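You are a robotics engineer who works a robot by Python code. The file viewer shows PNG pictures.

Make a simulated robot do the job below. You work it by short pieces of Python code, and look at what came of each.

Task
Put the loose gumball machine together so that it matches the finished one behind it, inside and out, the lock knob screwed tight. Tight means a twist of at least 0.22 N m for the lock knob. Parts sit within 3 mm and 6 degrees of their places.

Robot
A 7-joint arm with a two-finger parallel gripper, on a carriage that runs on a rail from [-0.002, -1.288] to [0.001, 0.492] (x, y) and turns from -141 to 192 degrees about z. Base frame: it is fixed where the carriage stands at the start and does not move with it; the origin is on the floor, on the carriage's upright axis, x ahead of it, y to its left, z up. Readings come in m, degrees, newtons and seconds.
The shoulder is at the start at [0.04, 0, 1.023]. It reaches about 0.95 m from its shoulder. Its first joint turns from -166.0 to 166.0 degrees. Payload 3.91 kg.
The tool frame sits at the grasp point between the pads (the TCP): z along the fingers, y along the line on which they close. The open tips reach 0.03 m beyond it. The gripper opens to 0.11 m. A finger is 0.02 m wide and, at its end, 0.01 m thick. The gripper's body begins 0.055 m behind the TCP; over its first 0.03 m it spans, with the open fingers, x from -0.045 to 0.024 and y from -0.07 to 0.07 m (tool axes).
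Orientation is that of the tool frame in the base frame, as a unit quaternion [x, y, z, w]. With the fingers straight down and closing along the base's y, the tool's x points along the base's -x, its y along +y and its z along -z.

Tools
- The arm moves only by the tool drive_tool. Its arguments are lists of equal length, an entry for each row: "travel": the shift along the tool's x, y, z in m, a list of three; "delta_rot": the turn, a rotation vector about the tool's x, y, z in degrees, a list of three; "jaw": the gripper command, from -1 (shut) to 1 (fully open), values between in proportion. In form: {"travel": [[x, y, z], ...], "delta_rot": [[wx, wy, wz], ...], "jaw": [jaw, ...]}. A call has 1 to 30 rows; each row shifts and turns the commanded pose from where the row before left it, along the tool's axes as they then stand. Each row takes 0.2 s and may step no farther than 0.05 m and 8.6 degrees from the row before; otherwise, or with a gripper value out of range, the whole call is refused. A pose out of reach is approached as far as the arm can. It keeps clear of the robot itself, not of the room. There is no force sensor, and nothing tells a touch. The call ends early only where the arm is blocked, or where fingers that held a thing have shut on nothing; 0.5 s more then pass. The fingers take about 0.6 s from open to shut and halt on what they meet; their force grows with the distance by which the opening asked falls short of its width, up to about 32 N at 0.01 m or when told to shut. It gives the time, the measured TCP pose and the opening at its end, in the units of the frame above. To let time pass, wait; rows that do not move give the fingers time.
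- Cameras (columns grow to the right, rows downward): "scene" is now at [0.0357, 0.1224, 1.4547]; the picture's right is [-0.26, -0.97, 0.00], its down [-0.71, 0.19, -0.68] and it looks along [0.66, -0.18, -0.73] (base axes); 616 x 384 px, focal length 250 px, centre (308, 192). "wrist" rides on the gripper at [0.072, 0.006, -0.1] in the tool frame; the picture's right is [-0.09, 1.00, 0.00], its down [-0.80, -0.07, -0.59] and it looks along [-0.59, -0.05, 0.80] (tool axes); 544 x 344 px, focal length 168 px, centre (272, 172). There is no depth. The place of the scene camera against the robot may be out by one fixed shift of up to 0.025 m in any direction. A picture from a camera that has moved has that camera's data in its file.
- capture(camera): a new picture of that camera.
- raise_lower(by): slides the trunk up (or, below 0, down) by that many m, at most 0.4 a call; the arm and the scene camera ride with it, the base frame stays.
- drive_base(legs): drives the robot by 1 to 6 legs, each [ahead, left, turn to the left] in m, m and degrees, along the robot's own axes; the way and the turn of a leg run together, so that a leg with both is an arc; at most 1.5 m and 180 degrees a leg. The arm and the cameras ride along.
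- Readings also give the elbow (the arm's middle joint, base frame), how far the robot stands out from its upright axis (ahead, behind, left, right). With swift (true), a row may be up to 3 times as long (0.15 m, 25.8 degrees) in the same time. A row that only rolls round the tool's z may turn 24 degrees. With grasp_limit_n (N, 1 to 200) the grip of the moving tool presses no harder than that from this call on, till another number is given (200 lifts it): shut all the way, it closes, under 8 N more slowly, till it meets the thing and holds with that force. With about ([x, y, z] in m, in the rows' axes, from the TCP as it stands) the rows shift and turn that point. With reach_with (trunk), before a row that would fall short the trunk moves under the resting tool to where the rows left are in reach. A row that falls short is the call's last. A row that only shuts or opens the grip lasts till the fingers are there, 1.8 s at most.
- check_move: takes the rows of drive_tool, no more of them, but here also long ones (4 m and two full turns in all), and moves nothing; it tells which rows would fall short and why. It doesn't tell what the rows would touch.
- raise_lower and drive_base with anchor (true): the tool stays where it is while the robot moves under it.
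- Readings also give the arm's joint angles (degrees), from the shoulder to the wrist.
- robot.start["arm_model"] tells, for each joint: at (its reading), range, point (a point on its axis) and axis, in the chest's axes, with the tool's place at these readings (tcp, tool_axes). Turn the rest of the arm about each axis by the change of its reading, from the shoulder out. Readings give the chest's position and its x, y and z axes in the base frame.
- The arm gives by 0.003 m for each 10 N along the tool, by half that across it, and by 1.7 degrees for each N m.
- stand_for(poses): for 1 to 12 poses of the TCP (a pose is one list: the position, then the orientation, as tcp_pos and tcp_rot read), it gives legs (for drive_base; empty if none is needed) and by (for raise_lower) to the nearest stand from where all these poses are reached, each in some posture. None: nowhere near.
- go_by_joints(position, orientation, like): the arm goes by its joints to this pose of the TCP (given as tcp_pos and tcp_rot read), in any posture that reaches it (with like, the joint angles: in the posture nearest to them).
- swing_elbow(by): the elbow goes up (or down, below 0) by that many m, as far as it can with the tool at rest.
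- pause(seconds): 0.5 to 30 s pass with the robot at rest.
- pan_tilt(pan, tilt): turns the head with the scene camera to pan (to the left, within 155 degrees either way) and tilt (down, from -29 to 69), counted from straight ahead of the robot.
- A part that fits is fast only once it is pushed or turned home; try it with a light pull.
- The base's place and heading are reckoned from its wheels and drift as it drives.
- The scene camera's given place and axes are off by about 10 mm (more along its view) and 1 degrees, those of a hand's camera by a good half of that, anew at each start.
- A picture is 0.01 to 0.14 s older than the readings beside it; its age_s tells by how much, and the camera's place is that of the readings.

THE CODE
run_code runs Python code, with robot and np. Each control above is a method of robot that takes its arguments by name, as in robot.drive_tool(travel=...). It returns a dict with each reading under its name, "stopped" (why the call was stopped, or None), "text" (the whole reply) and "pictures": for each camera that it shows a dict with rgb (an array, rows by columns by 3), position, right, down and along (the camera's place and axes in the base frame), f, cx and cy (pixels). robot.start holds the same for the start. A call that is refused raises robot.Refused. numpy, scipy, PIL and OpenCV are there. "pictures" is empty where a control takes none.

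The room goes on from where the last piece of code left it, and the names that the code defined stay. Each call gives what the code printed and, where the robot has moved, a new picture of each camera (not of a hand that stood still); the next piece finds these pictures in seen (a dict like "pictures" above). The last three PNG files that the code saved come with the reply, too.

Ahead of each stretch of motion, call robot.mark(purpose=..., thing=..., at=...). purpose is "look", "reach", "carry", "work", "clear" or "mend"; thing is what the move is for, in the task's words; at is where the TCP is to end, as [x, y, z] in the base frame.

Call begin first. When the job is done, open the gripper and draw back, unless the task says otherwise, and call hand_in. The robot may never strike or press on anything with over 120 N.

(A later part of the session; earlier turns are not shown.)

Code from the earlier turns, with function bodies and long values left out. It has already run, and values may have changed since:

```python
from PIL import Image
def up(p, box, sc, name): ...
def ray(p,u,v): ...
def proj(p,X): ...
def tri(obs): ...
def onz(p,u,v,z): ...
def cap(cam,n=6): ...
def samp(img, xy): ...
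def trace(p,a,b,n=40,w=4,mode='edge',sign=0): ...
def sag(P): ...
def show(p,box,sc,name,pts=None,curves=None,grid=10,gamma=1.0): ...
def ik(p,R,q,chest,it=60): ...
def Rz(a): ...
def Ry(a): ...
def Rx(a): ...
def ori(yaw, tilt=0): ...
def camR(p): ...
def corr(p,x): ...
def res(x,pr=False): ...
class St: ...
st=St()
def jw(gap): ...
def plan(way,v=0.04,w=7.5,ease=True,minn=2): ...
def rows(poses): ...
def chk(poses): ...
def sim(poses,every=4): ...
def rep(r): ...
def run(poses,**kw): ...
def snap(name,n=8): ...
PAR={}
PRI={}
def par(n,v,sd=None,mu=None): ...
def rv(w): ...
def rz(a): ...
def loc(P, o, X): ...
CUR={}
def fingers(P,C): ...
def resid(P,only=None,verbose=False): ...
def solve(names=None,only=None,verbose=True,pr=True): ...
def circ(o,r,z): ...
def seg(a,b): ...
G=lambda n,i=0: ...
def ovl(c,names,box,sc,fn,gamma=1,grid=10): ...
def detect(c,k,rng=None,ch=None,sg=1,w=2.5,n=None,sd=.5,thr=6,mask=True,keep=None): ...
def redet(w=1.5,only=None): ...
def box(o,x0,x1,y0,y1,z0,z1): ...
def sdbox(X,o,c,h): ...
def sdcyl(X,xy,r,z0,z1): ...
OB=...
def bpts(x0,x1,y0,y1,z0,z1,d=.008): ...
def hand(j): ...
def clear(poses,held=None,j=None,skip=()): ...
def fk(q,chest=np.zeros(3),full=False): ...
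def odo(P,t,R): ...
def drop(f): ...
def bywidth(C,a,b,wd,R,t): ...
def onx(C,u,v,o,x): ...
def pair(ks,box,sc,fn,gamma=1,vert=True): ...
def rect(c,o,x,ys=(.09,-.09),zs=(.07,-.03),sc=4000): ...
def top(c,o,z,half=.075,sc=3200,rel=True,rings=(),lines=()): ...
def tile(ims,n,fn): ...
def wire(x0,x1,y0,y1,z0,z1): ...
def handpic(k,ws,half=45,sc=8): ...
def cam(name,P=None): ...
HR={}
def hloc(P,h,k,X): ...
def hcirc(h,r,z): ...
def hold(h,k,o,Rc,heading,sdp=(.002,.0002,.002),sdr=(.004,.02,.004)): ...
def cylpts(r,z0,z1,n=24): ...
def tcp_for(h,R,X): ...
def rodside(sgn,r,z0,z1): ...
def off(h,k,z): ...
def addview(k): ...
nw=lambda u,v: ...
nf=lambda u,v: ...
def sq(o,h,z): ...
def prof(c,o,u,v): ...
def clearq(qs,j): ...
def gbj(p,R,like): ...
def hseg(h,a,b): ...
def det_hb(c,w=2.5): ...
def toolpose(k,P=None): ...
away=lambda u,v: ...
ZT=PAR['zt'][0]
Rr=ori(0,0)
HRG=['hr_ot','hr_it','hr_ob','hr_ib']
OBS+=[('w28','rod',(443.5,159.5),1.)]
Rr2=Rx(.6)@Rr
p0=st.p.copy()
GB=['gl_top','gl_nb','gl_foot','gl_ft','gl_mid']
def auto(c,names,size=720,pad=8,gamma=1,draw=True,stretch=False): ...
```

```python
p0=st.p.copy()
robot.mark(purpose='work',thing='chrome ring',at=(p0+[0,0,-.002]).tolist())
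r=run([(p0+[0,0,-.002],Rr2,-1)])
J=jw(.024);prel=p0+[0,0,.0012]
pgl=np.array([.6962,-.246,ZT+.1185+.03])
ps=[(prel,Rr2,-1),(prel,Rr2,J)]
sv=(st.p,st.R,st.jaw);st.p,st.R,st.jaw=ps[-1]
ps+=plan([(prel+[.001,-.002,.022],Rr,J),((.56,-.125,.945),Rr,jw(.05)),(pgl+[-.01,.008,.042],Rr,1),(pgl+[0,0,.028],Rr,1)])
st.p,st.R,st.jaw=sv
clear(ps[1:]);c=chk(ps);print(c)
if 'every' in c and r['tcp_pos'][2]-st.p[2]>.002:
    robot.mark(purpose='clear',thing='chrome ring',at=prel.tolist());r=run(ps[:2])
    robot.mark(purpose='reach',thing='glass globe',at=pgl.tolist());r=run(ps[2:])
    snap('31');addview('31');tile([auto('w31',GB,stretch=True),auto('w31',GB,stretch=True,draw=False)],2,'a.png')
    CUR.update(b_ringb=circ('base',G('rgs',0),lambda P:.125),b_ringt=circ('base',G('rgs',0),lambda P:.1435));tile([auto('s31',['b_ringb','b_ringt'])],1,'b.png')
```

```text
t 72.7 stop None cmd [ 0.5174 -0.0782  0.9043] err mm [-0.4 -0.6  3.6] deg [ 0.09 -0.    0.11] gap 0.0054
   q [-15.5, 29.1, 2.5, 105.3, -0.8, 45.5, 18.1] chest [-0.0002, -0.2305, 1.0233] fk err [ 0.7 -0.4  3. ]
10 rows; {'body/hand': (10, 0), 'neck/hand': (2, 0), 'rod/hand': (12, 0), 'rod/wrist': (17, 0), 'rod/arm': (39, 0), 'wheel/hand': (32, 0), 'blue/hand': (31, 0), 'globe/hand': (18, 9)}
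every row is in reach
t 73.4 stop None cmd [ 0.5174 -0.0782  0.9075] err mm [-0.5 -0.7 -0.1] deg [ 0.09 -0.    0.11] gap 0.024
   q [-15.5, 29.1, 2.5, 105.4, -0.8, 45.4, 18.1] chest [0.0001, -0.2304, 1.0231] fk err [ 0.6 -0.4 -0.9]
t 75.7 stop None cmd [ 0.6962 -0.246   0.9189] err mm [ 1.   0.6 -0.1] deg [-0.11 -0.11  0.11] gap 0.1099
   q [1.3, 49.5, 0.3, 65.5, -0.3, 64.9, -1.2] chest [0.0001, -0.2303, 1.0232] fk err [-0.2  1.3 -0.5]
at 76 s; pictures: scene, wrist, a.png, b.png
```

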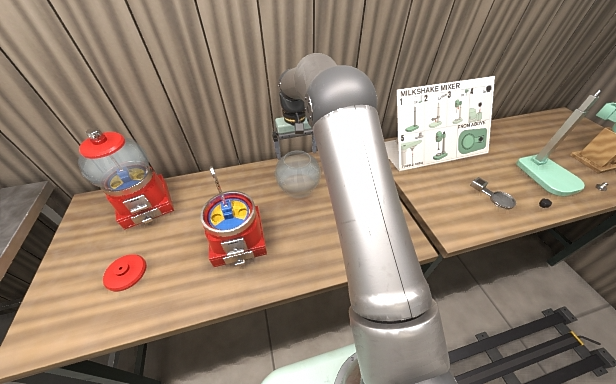

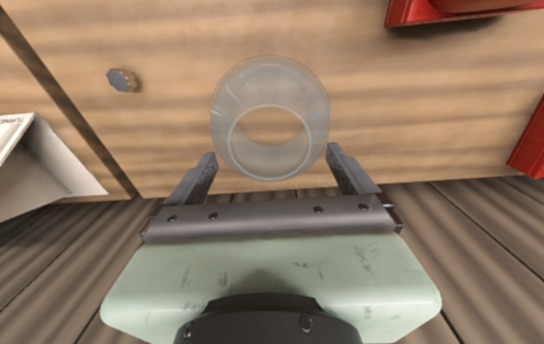

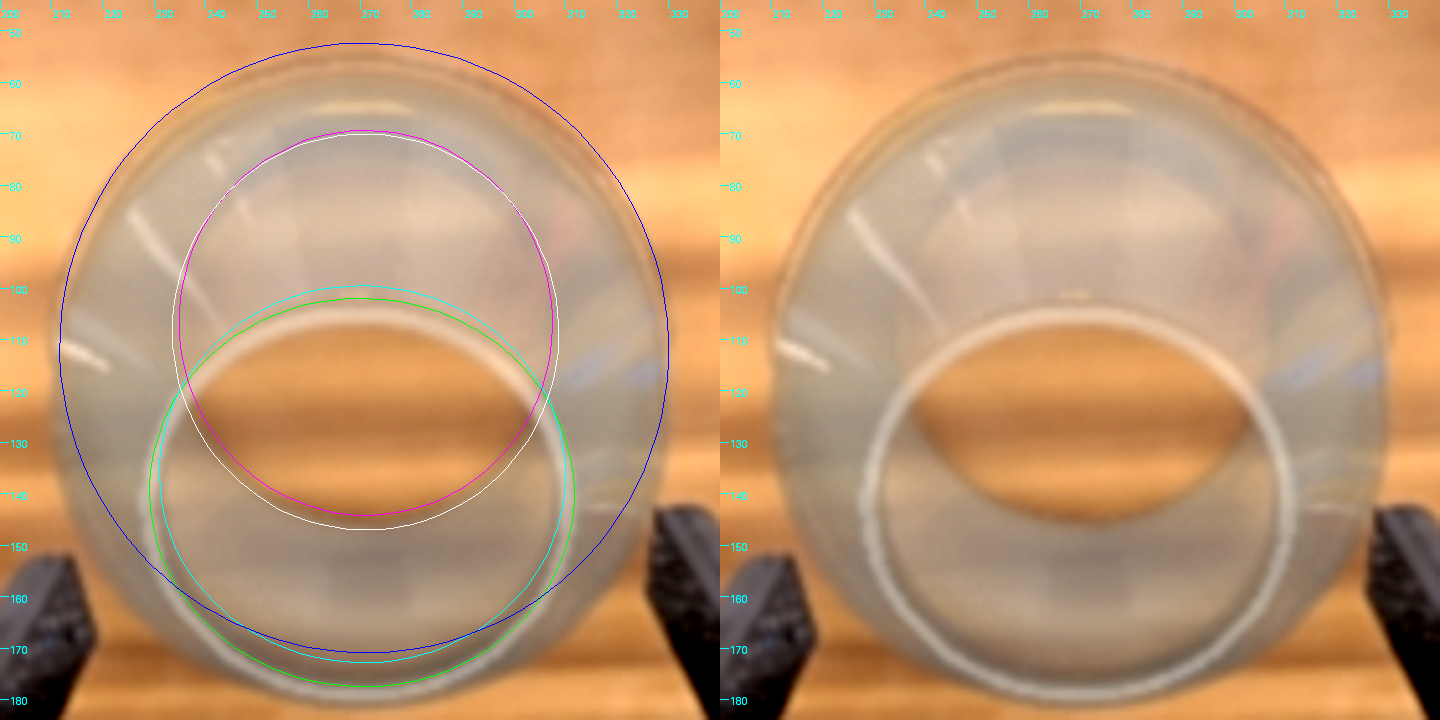

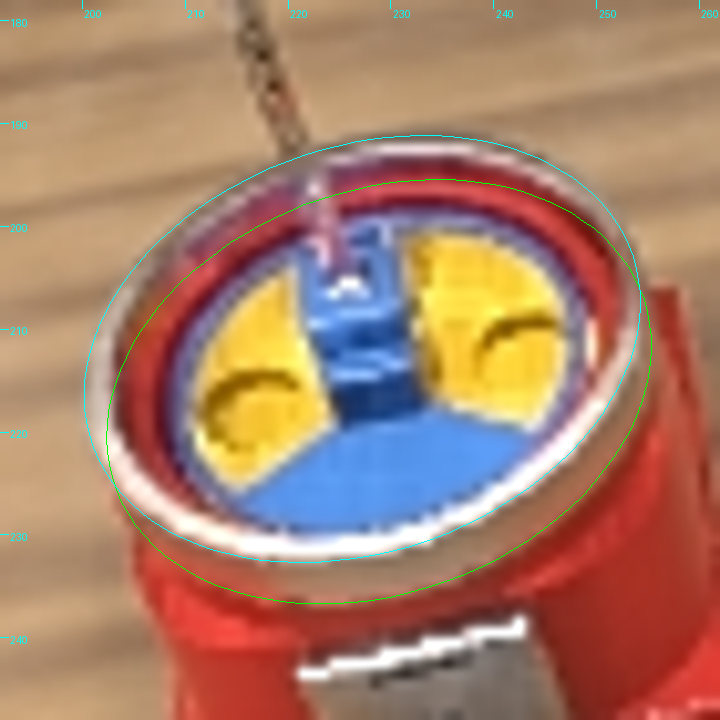

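```python
par('gli',[.043,.060]);CUR['gl_ti']=circ('globe',G('gli',0),G('gls',1));CUR['gl_fi']=circ('globe',G('gli',1),lambda P:0)
PAR['globe'][:2]=[.6975,-.2468];PAR['gls'][:2]=[.046,.127];PRI['gls'][0][1]=.127;PRI['gls'][1][1]=.001
detect('w31','gl_top',None,'lum',1,w=1.8,thr=3);detect('w31','gl_ti',None,'B',-1,w=1.8,thr=3);detect('w31','gl_fi',(-55,55),'B',-1,w=2.5,thr=3)
solve(['globe','gls','gli'],only=lambda c,k:k[:2]=='gl',pr=['globe','gls','gli'])
t,R=toolpose('31');d=loc(PAR,'globe',[0,0,.1185+.03])[0]-t;print(d)
pgl=st.p+d
ps=plan([(pgl,Rr,1)],v=.012)+[(pgl,Rr,-1)]
r=run(ps,grasp_limit_n=22)
snap('32');addview('32');tile([auto('w32',GB+['gl_ti','gl_fi'],stretch=True),auto('w32',GB,draw=False)],2,'a.png');tile([auto('s32',GB,draw=False,pad=14)],1,'b.png')
```

```text
w31 gl_top 30 m-0.04 s0.21 | w31 gl_ti 30 m-0.02 s0.20 | w31 gl_fi 20 m-0.01 s0.23 | 
globe [ 0.6981 -0.247   0.0003] +- [0.0005 0.0001 0.0499]
gls [0.0466 0.1273 0.118  0.062  0.012  0.083  0.06  ] +- [0.0003 0.0009 0.05   0.05   0.05   0.05   0.05  ]
gli [0.0435 0.0637] +- [0.0003 0.0005]
[ 0.0016 -0.0012 -0.0277]
t 78.2 stop None cmd [ 0.6978 -0.2472  0.8912] err mm [-0.5  1.2 -0.7] deg [-0.11 -0.11  0.11] gap 0.0923
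   q [1.4, 51.5, 0.3, 66.2, -0.3, 62.0, -1.4] chest [0.0002, -0.2304, 1.0231] fk err [0.5 1.3 0. ]
at 78 s; pictures: scene, wrist, a.png, b.png
```

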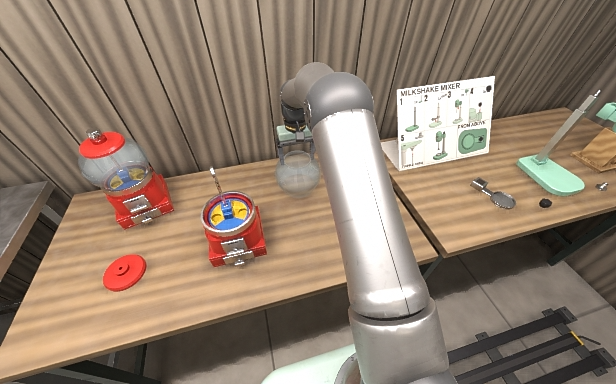

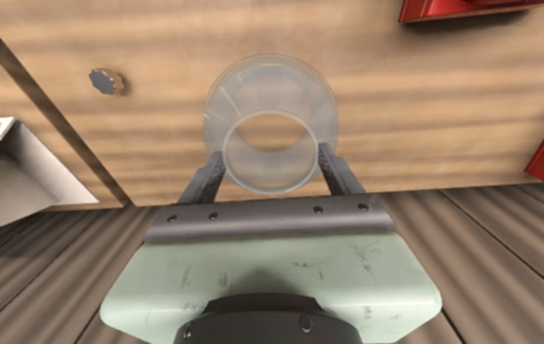

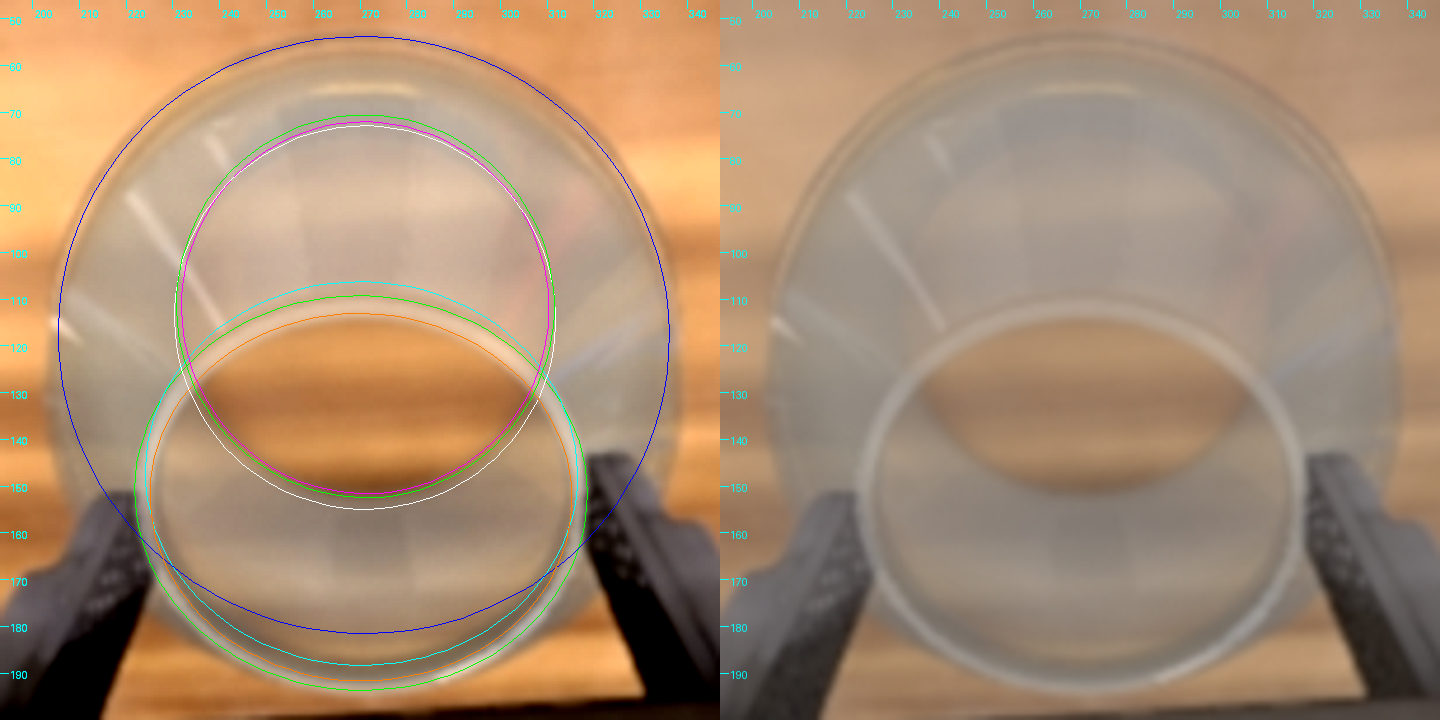

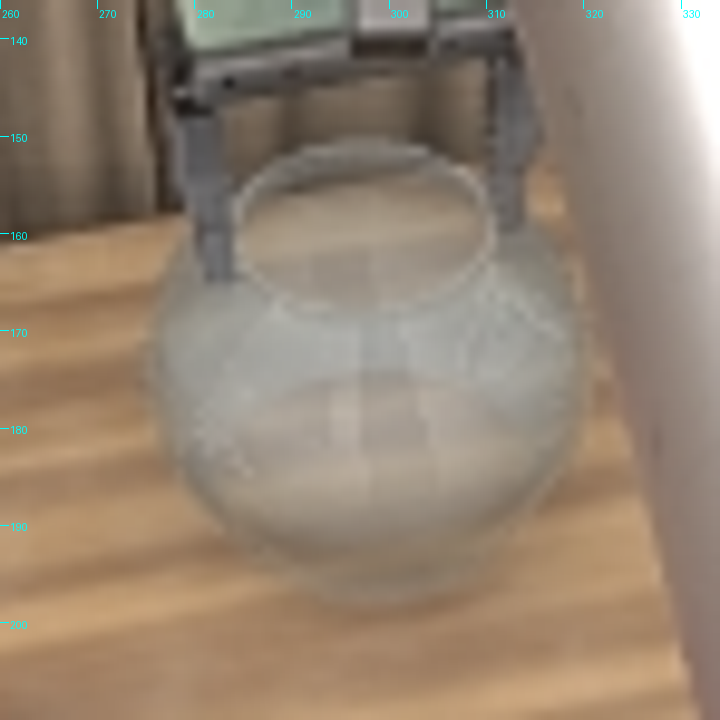

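```python
hold('hg','32','globe',Rr,0,sdp=(.001,.0002,.001),sdr=(.004,.01,.0001))
CUR.update(hg_top=hcirc('hg',G('gls',0),G('gls',1)),hg_ti=hcirc('hg',G('gli',0),G('gls',1)),hg_fi=hcirc('hg',G('gli',1),lambda P:0),hg_mid=hcirc('hg',G('gls',5),G('gls',6)))
BX,BY=PAR['base'][:2];pseat=tcp_for('hg',Rr,[BX,BY,ZT+.1332]);print(pseat)
robot.mark(purpose='carry',thing='glass globe',at=pseat.tolist())
r=run(plan([(st.p+[0,0,.025],Rr,-1)],v=.012))
snap('33');addview('33');pair(['w32','w33'],(195,45,345,200),5,'a.png',vert=False)
```

```text
held at [-0.0008  0.0001 -0.1489]
[ 0.521  -0.0091  1.0245]
t 79.3 stop None cmd [ 0.6978 -0.2472  0.9162] err mm [ 1.7  0.6 -0. ] deg [-0.11 -0.11  0.11] gap 0.0923
   q [1.4, 50.0, 0.3, 64.9, -0.3, 64.9, -1.3] chest [0.0003, -0.2304, 1.0231] fk err [ 0.9  1.2 -0.1]
at 79 s; pictures: scene, wrist, a.png
```

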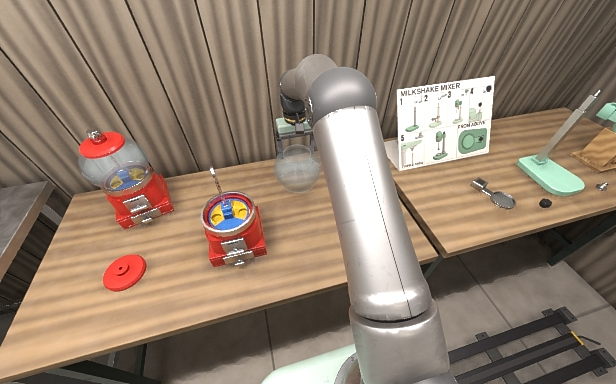

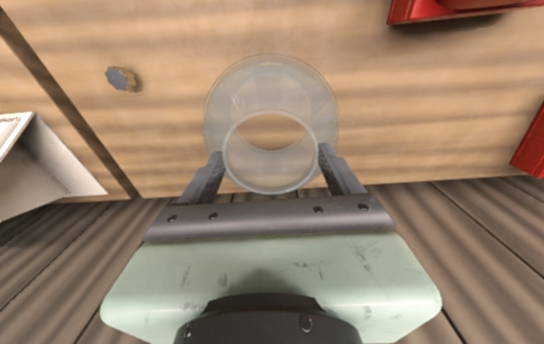

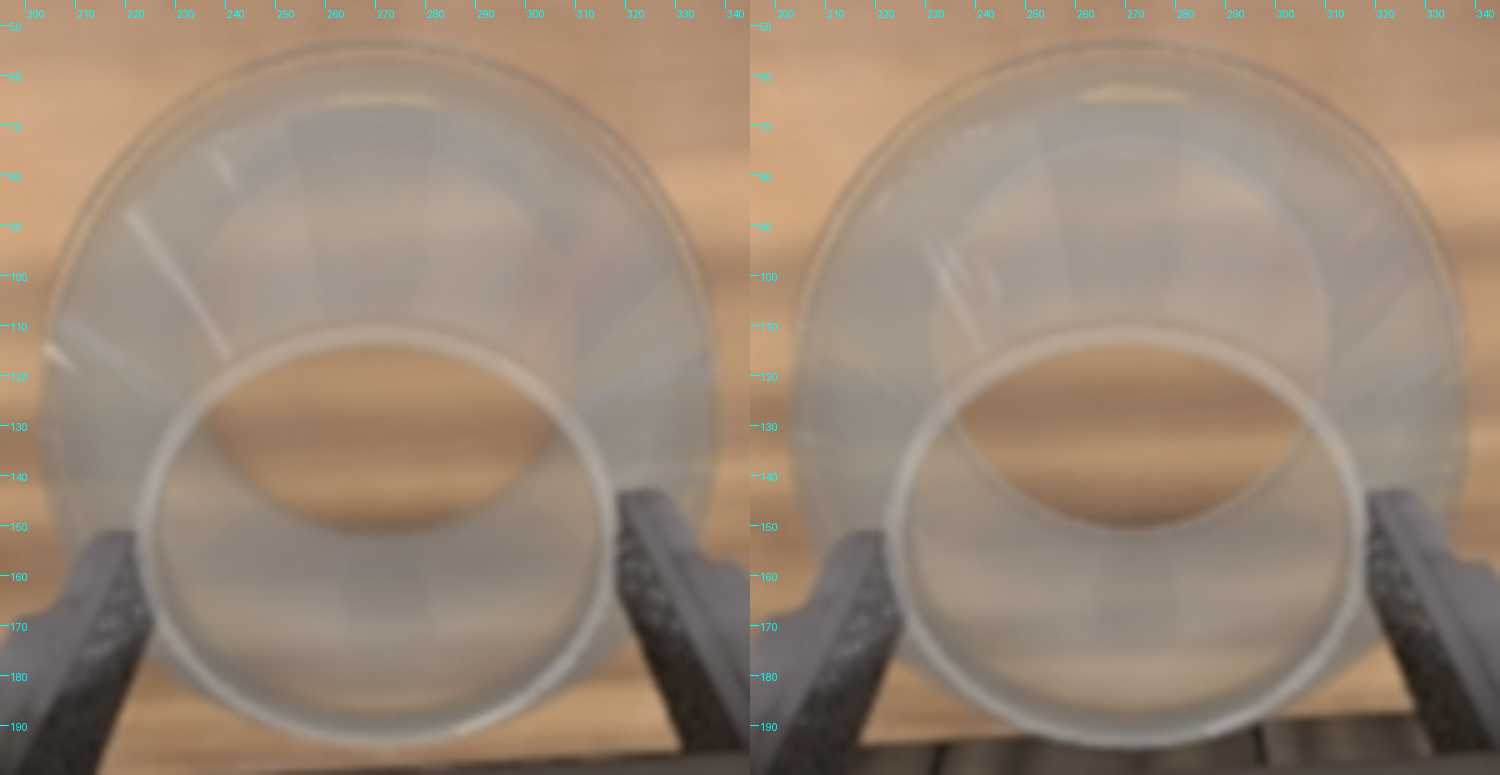

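```python
pa=pseat+[0,0,.017]
ps=plan([((.665,-.205,1.07),Rr,-1),((.595,-.11,1.203),Rr,-1),((.528,-.018,1.203),Rr,-1),((pa[0],pa[1],1.15),Rr,-1),(pa,Rr,-1)],v=.033)
hp=np.vstack([cylpts(.063,0,.012,80),cylpts(.085,.05,.07,80),cylpts(.044,.12,.127,60)])
clear(ps,(hp+PAR['hg'][:3])@HR['hg'].T,jw(.093),skip=['globe']);c=chk(ps);print(c)
if 'every' in c:
    r=run(ps)
    snap('34');addview('34');PAR['gli'][1]=.061
    CUR['hg_fo']=hcirc('hg',G('gls',3),lambda P:0);CUR['b_ringi']=circ('base',G('rgs',1),lambda P:.1435)
    N=['hg_top','hg_ti','hg_fi','hg_fo','b_ringt','b_ringi']
    tile([auto('w34',N),auto('w34',N,draw=False),auto('s34',N),auto('s34',N,draw=False)],2,'a.png')
```

```text
21 rows; {'table/held': (38, 0), 'rod/held': (15, 12), 'body/held': (25, 20), 'neck/held': (17, 20), 'blue/held': (39, 19)}
every row is in reach
t 83.9 stop None cmd [ 0.521  -0.0091  1.0415] err mm [ 2.   0.5 -1.6] deg [0.   0.11 0.11] gap 0.0922
   q [-21.4, 23.7, 4.5, 90.1, -1.9, 66.3, 26.1] chest [0.0003, -0.2303, 1.0231] fk err [ 2.4  0.9 -0.8]
at 84 s; pictures: scene, wrist, a.png
```

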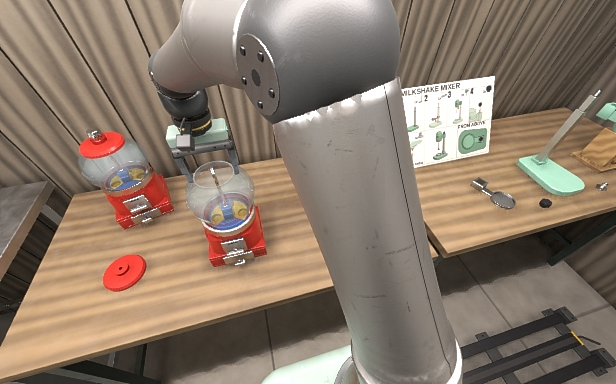

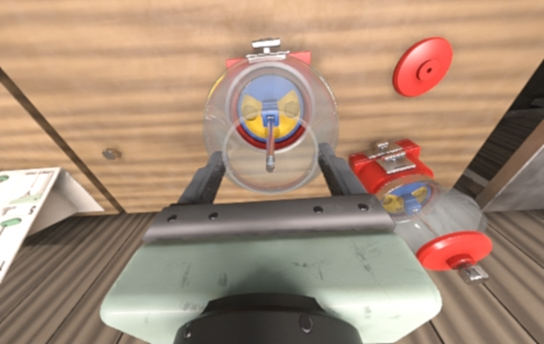

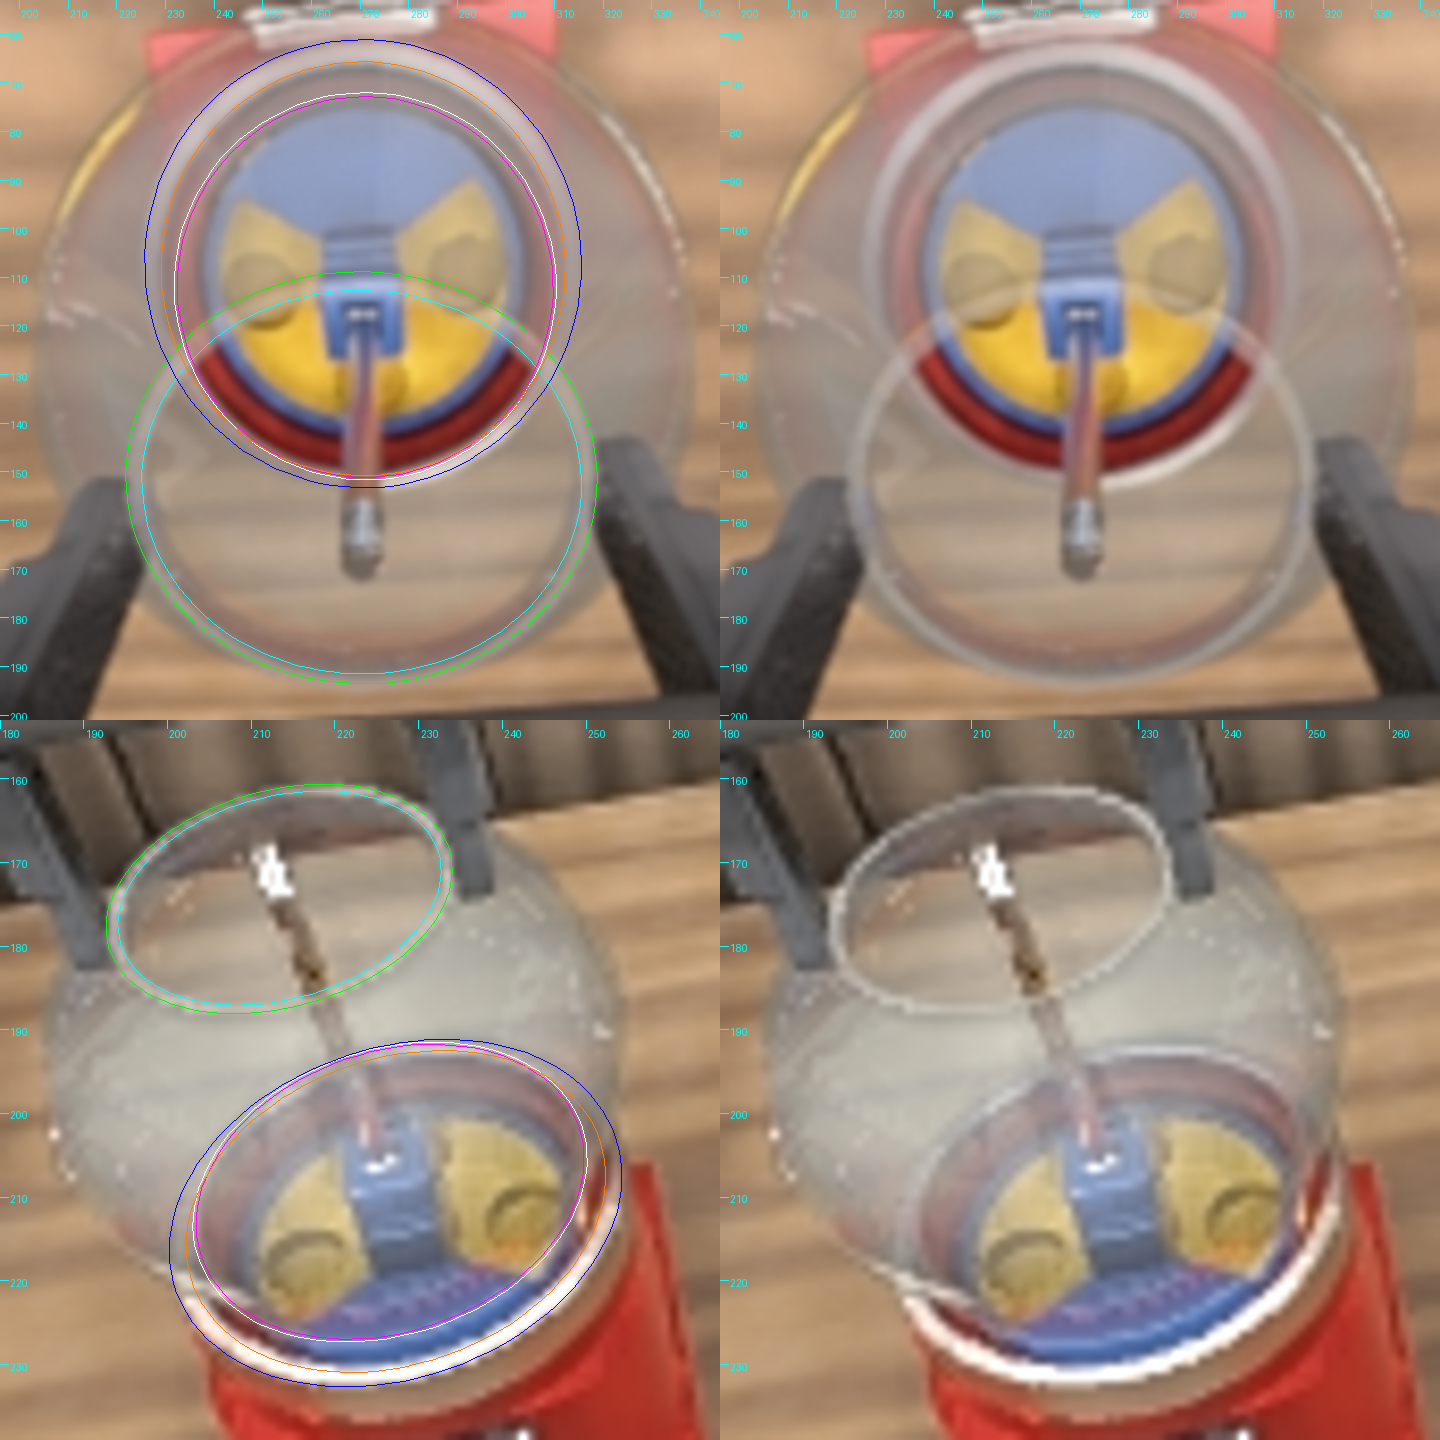

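```python
PAR['gli'][1]=.060;PAR['hg'][0]+=.001
drop(lambda c,k:k=='gl_fi')
for c in('w33','w34'):
    detect(c,'hg_top',[(-60,60),(115,245)] if c=='w33' else [(-60,60),(105,125),(235,255)],'B',1,w=1.8,thr=2,mask=False)
detect('w33','hg_ti',None,'B',-1,w=1.8,thr=2,mask=False)
detect('w33','hg_fi',[(-50,50),(85,275)],'B',-1,w=2.2,thr=1.2)
detect('w34','b_ringt',(115,245),'B',1,w=2,thr=3);detect('w34','b_ringi',(100,260),'B',-1,w=2,thr=3);detect('w34','neck_i',[(-50,-14),(14,50)],'R',-1,w=1.8)
detect('w34','bFt',[(.03,.12),(.88,.97)],'red',0)
OBS+=[('w34','rod',(270.2,168.7),.5)]
solve(['hg','d34','gli','gls'],only=lambda c,k:c in('w33','w34') or k[:2]=='gl',pr=['hg','d34','gli','gls'])
e=off('hg','34',0);off('hg','34',.127)
tile([auto('w33',['hg_top','hg_ti','hg_fi'],stretch=True),auto('w34',['hg_top','hg_fi','b_ringt','b_ringi','neck_i'],stretch=True)],2,'a.png')
```

```text
w34 rod [-1.3  0.1]
w31 gl_top 30 m-0.00 s0.20 | w31 gl_ti 30 m-0.05 s0.22 | w33 hg_top 30 m-0.02 s0.22 | w34 hg_top 27 m-0.07 s0.43 | w33 hg_ti 30 m0.01 s0.32 | w33 hg_fi 25 m-0.02 s0.49 | w34 b_ringt 30 m-0.12 s0.28 | w34 b_ringi 30 m0.11 s0.12 | w34 neck_i 13 m-0.14 s0.25 | w34 bFt 6 m-0.92 s0.15 | 
hg [-0.0007  0.0001 -0.148  -0.0007  0.0061  0.    ] +- [0.0002 0.0001 0.0003 0.0013 0.0018 0.0001]
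d34 [-0.0005  0.0004 -0.0009  0.0003 -0.0006  0.    ] +- [0.0002 0.0002 0.0004 0.0011 0.0011 0.0012]
gli [0.0435 0.0595] +- [0.0001 0.0002]
gls [0.0466 0.1273 0.118  0.062  0.012  0.083  0.06  ] +- [0.0001 0.0002 0.05   0.05   0.05   0.05   0.05  ]
part-rod mm [  2.6   1.  149.4] axis deg [0.38 0.04] tool-cmd [ 2.6  0.8 -2. ]
part-rod mm [  3.4   1.  276.4] axis deg [0.38 0.04] tool-cmd [ 2.6  0.8 -2. ]
at 84 s; pictures: a.png
```

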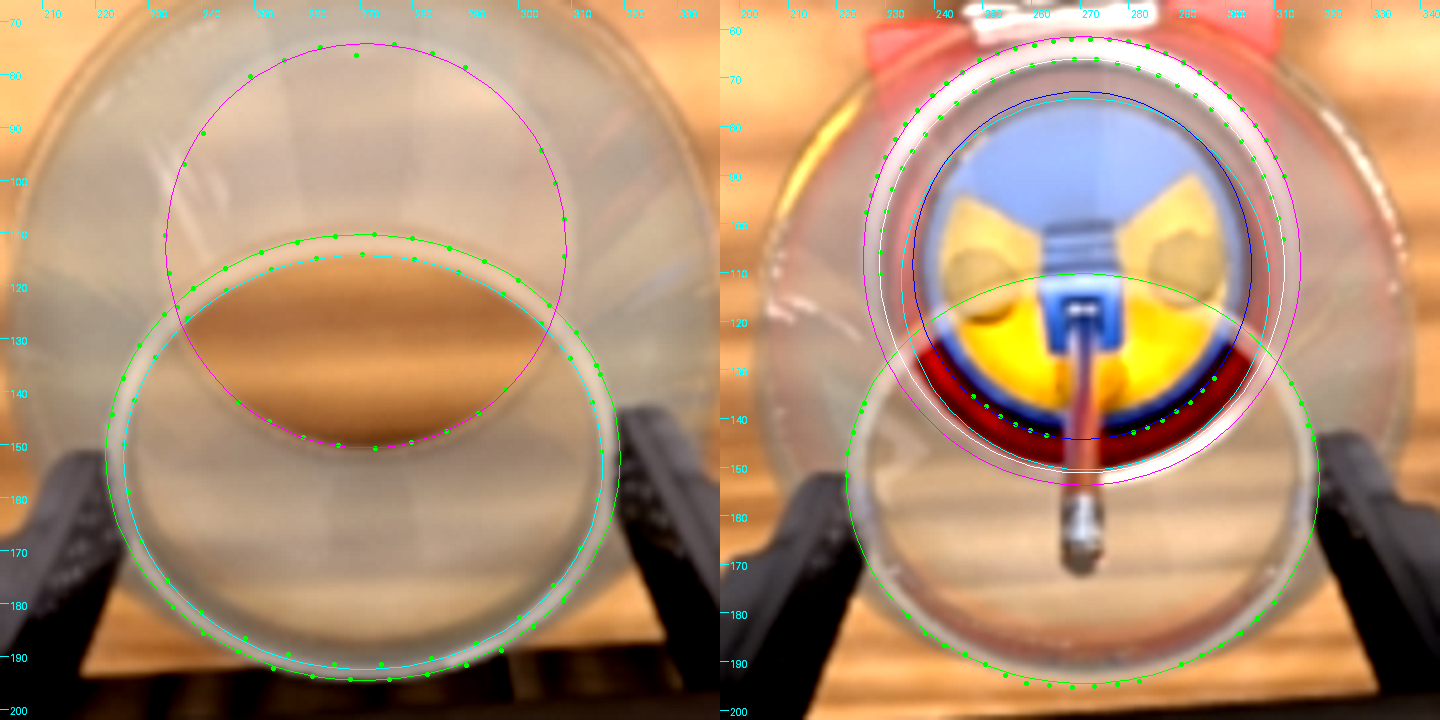

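```python
p0=st.p.copy();Rg2=Ry(-.25)@Rr
d=np.array([-.0032,-.0007,0])
r=run([(p0+d+[0,0,-z],Rg2,-1) for z in(.0015,.004,.007,.010)])
if r['tcp_pos'][2]-st.p[2]<.001:
    r=run([(p0+d+[0,0,-z],Rg2,-1) for z in(.013,.016,.018,.0195)])
snap('35');addview('35')
N=['hg_top','hg_fi','b_ringt','b_ringi']
tile([auto('w35',N),auto('w35',N,draw=False),auto('s35',N),auto('s35',N,draw=False)],2,'a.png');off('hg','35',0)
```

```text
t 84.9 stop None cmd [ 0.5178 -0.0098  1.0315] err mm [ 0.7  1.1 -0.3] deg [-0.23 -0.09 -0.  ] gap 0.0922
   q [-21.6, 23.4, 4.5, 92.0, -2.3, 64.4, 26.5] chest [0.0003, -0.2303, 1.0231] fk err [1.7 0.9 0.6]
t 85.8 stop None cmd [ 0.5178 -0.0098  1.022 ] err mm [-0.4  0.3  2.9] deg [-0.11 -0.09  0.11] gap 0.0922
   q [-21.6, 23.7, 4.5, 92.9, -2.3, 63.2, 26.5] chest [-0.0001, -0.2305, 1.0233] fk err [0.4 0.5 2.2]
part-rod mm [ -2.4  -0.6 134. ] axis deg [0.01 0.07] tool-cmd [-0.1  0.1  2.2]
at 86 s; pictures: scene, wrist, a.png
```

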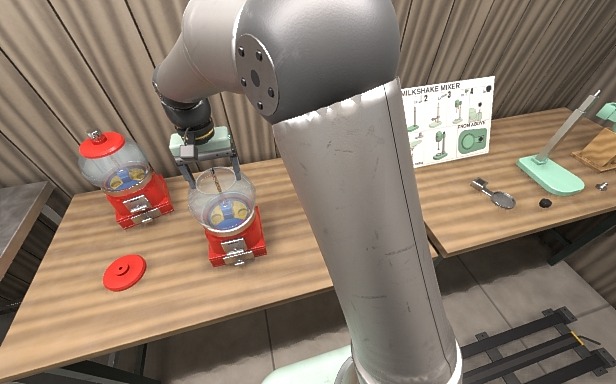

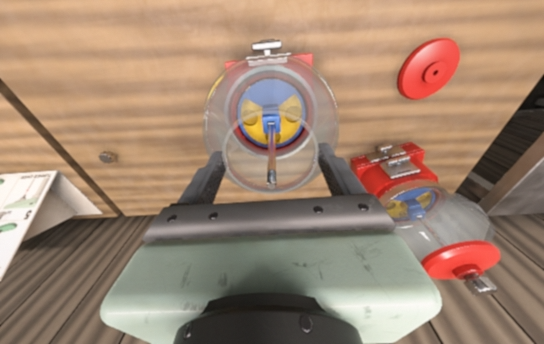

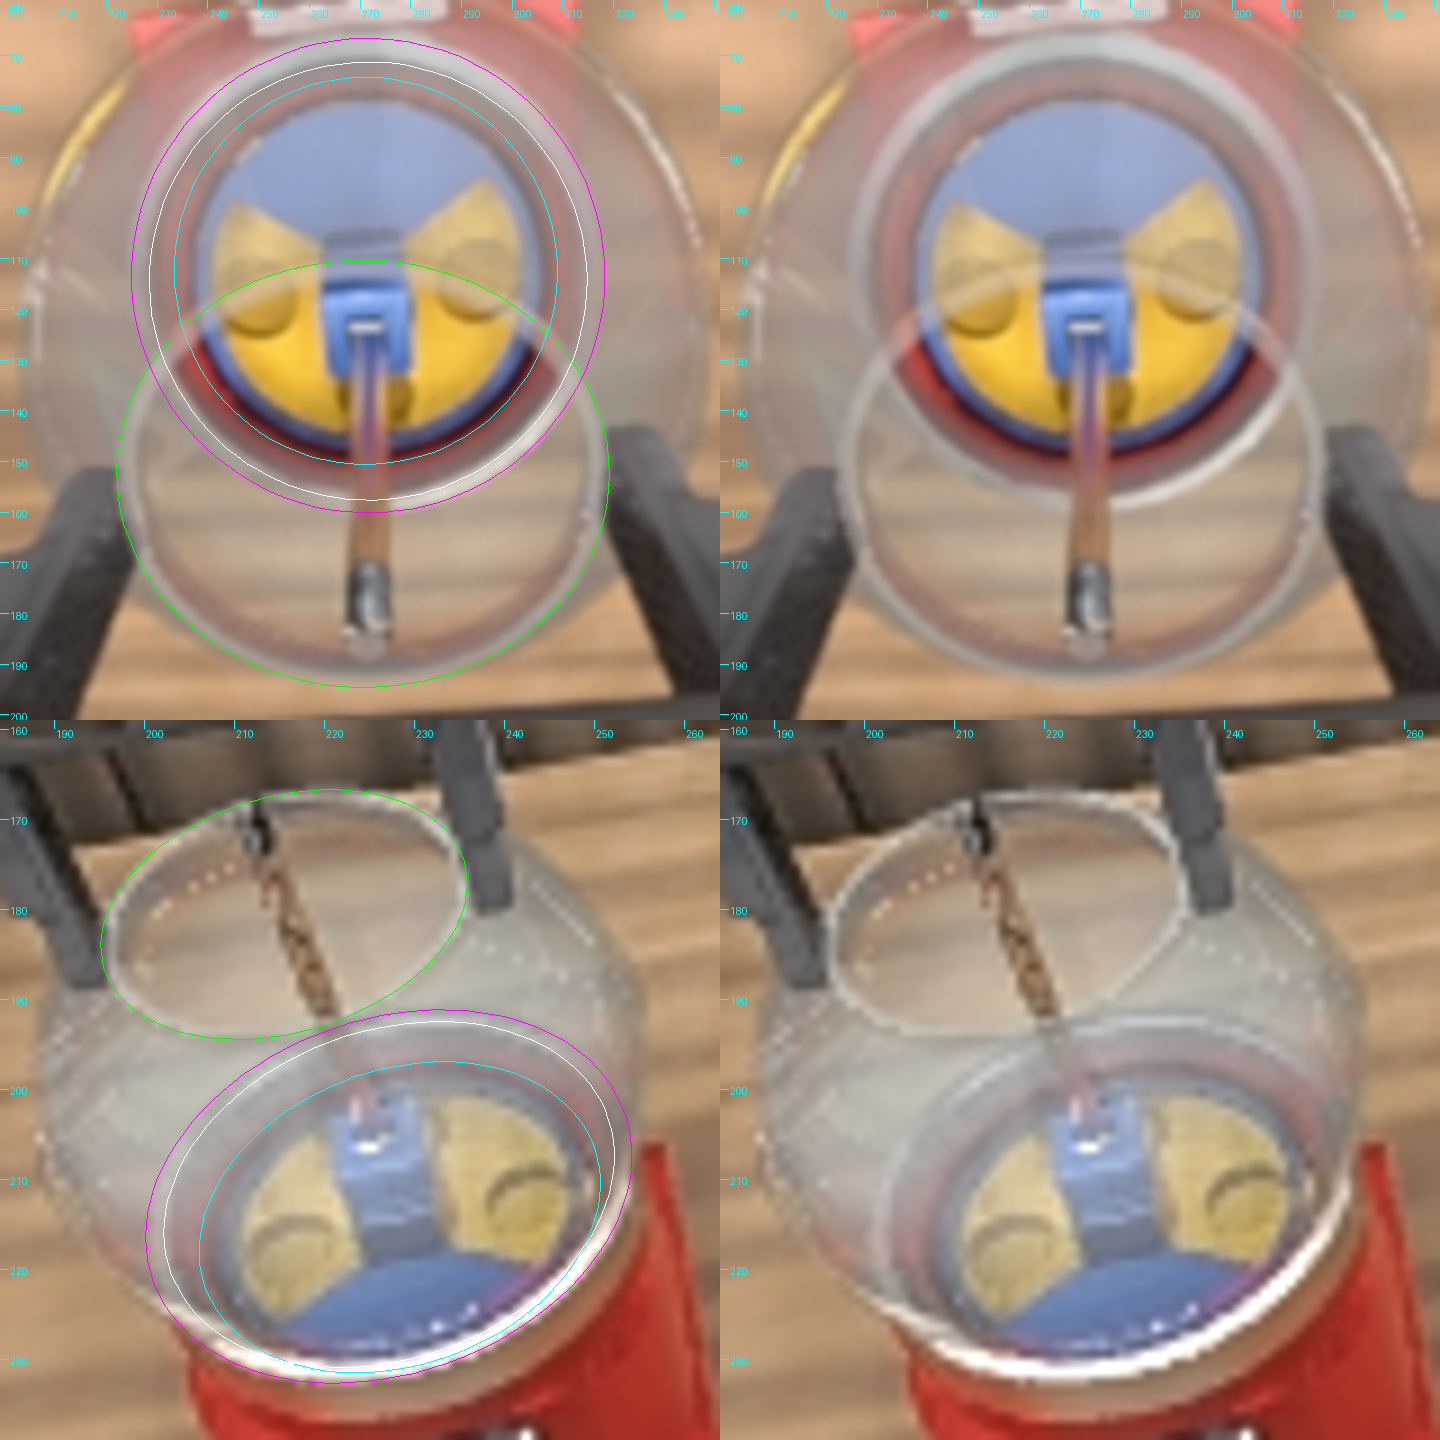

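```python
def det_gl(c):
    detect(c,'b_ringt',(115,245),'B',1,w=2,thr=3);detect(c,'b_ringi',(100,260),'B',-1,w=2,thr=3);detect(c,'neck_i',[(-55,-14),(14,55)],'R',-1,w=1.8)
    detect(c,'b_blue',[(-55,-14),(14,55),(110,250)],'B',1,w=2,thr=3)
CUR['b_blue']=circ('base',G('bls',0),lambda P:.130)
det_gl('w35');det_gl('w34');drop(lambda c,k:(c,k)==('w34','bFt'))
OBS+=[('w35','rod',(271.8,186),.5)]
solve(['d34','d35'],only=lambda c,k:c in('w35','w34'),pr=['d34','d35'])
off('hg','34',0);off('hg','35',0);off('hg','35',.127)
show(cam('w35'),(255,160,290,195),20,'a.png',grid=5,curves=[proj(cam('w35'),circ('base',G('rodr'),G('rod'))(PAR,np.linspace(0,6.3,30)))])
tile([top('w35','base',.1332,rings=[.0574,.0625],sc=4800),top('w35','base',.2605,rings=[.0435,.0466],sc=4800)],2,'b.png')
```

```text
w34 rod [-1.2  0.1]
w35 rod [-1.5 -1.1]
w34 hg_top 27 m-0.07 s0.43 | w34 b_ringt 30 m-0.22 s0.27 | w34 b_ringi 30 m-0.01 s0.14 | w34 neck_i 15 m-0.05 s0.24 | w35 b_ringt 30 m-0.20 s0.25 | w35 b_ringi 30 m-0.06 s0.19 | w35 neck_i 17 m-0.02 s0.24 | w35 b_blue 30 m0.21 s0.28 | w34 b_blue 30 m0.28 s0.39 | 
d34 [-0.0006  0.0003 -0.0009  0.0002  0.0005 -0.    ] +- [0.0002 0.0002 0.0004 0.0011 0.0011 0.0012]
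d35 [ 0.0011  0.0005 -0.0004  0.0002 -0.0005  0.    ] +- [0.0002 0.0002 0.0004 0.0011 0.0011 0.0012]
part-rod mm [  2.3   0.9 149.4] axis deg [0.44 0.04] tool-cmd [ 2.5  0.8 -2. ]
part-rod mm [ -1.3  -0.  133.6] axis deg [-0.02  0.06] tool-cmd [0.9 0.6 1.7]
part-rod mm [ -1.3   0.1 260.6] axis deg [-0.02  0.06] tool-cmd [0.9 0.6 1.7]
at 86 s; pictures: a.png, b.png
```

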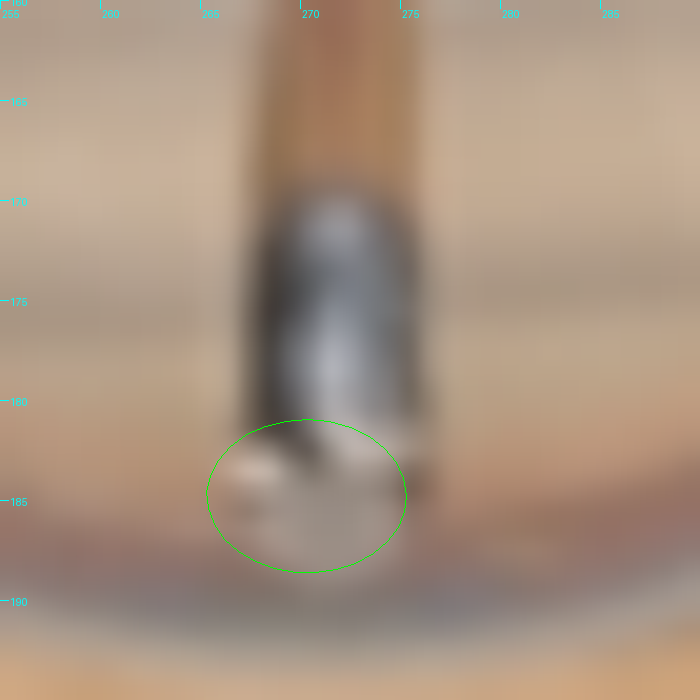

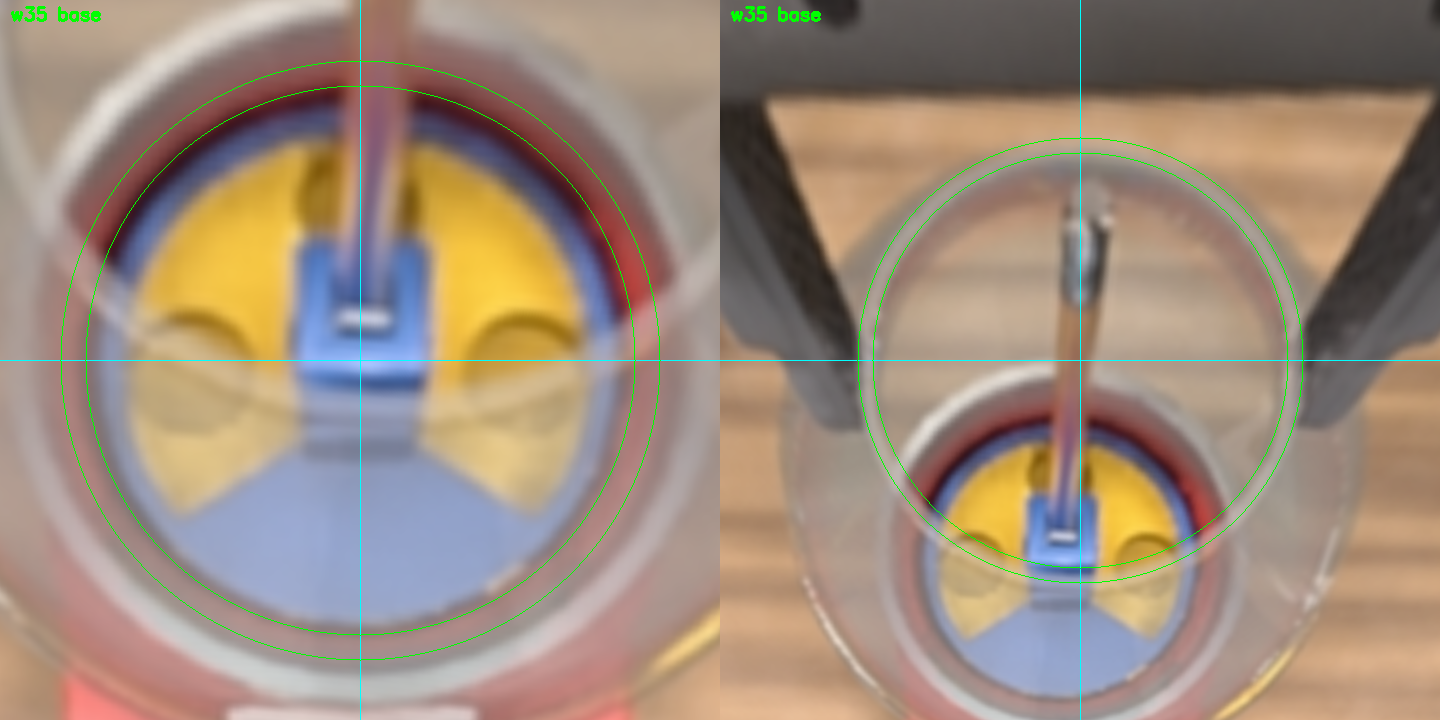

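```python
OB['globe']=lambda X:np.minimum(np.maximum(np.linalg.norm(X-loc(PAR,'base',[0,0,.196]),axis=1)-.085,X[:,2]-ZT-.249),sdcyl(X,PAR['base'],.0466,.2,.2605))
prel=st.p+[.0015,.0005,.0022];J=jw(.06)
plid=loc(PAR,'lid',[0,0,.0195+.03])[0]
ps=[(prel,Rg2,-1),(prel,Rg2,-1),(prel,Rg2,1)]
sv=(st.p,st.R,st.jaw);st.p,st.R,st.jaw=ps[-1]
ps+=plan([((.518,-.006,1.058),Rr,1),((.505,.06,1.088),Rr,jw(.1)),((.497,.25,.93),Rr,J),(plid+[0,0,.028],Rr,J)])
st.p,st.R,st.jaw=sv
clear(ps[2:]);sim(ps);c=chk(ps+[(plid,Rr,J)]);print(c)
if 'every' in c:
    r=run(ps[:2]);robot.mark(purpose='clear',thing='glass globe',at=prel.tolist());r=run(ps[2:3]);snap('36');addview('36')
    robot.mark(purpose='reach',thing='red lid',at=plid.tolist());r=run(ps[3:])
    snap('37');addview('37');LD=['lid_b','lid_hub','lid_h'];tile([auto('w37',LD),auto('w37',LD,draw=False)],2,'a.png')
    det_gl('w36');solve(['d36'],only=lambda c,k:c=='w36',pr=['d36'])
    tile([top('w36','base',.2605,rings=[.0435,.0466],sc=4800),top('s37','base',.2605,rings=[.0435,.0466],sc=4800)],2,'b.png')
```

```text
15 rows; {'globe/hand': (3, 0), 'rod/hand': (14, 3), 'lid/hand': (19, 14)}
0 [ 0.519 -0.009  1.024] [-22.  24.   4.  93.  -2.  63.  26.] e0.000 elb [ 0.21 -0.16  1.36] wr [ 0.52 -0.01  1.23]
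4 [ 0.516 -0.     1.066] [-22.  22.   5.  88.  -2.  70.  27.] e0.000 elb [ 0.2  -0.16  1.36] wr [ 0.52 -0.    1.27]
8 [0.5   0.139 1.054] [-34.  32.   7.  74.  -4.  74.  42.] e0.000 elb [ 0.23 -0.09  1.32] wr [0.5  0.14 1.26]
12 [0.497 0.25  0.93 ] [-43.  50.   7.  62.  -6.  68.  50.] e0.000 elb [ 0.27 -0.01  1.24] wr [0.5  0.25 1.13]
16 [0.497 0.309 0.82 ] [-47.  67.   7.  48.  -7.  66.  53.] e0.000 elb [0.28 0.04 1.14] wr [0.5  0.31 1.02]
every row is in reach
t 86.3 stop None cmd [ 0.5193 -0.0093  1.0242] err mm [0.3 1.1 0. ] deg [-0.    0.02  0.11] gap 0.0922
   q [-21.6, 23.9, 4.5, 92.6, -2.3, 63.4, 26.5] chest [0.0001, -0.2304, 1.0231] fk err [ 0.1  0.5 -0.3]
t 86.9 stop None cmd [ 0.5193 -0.0093  1.0242] err mm [ 1.5  1.1 -1.2] deg [-0.    0.02  0.11] gap 0.1093
   q [-21.6, 24.0, 4.5, 92.5, -2.3, 63.3, 26.5] chest [0.0001, -0.2304, 1.0231] fk err [ 0.9  0.9 -0.6]
t 90.2 stop None cmd [0.4968 0.3091 0.8197] err mm [0.8 1.1 1.2] deg [0.23 0.11 0.  ] gap 0.0599
   q [-47.3, 67.0, 6.3, 47.3, -6.0, 65.9, 52.2] chest [-0.0, -0.2305, 1.0232] fk err [0.9 1.  0.1]
w36 b_ringt 30 m-0.24 s0.23 | w36 b_ringi 30 m-0.01 s0.18 | w36 neck_i 17 m-0.26 s0.28 | w36 b_blue 29 m0.20 s0.25 | 
d36 [-0.0002  0.     -0.0011 -0.0003  0.0004 -0.    ] +- [0.0002 0.0002 0.0004 0.0012 0.0012 0.0012]
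at 90 s; pictures: scene, wrist, a.png, b.png
```

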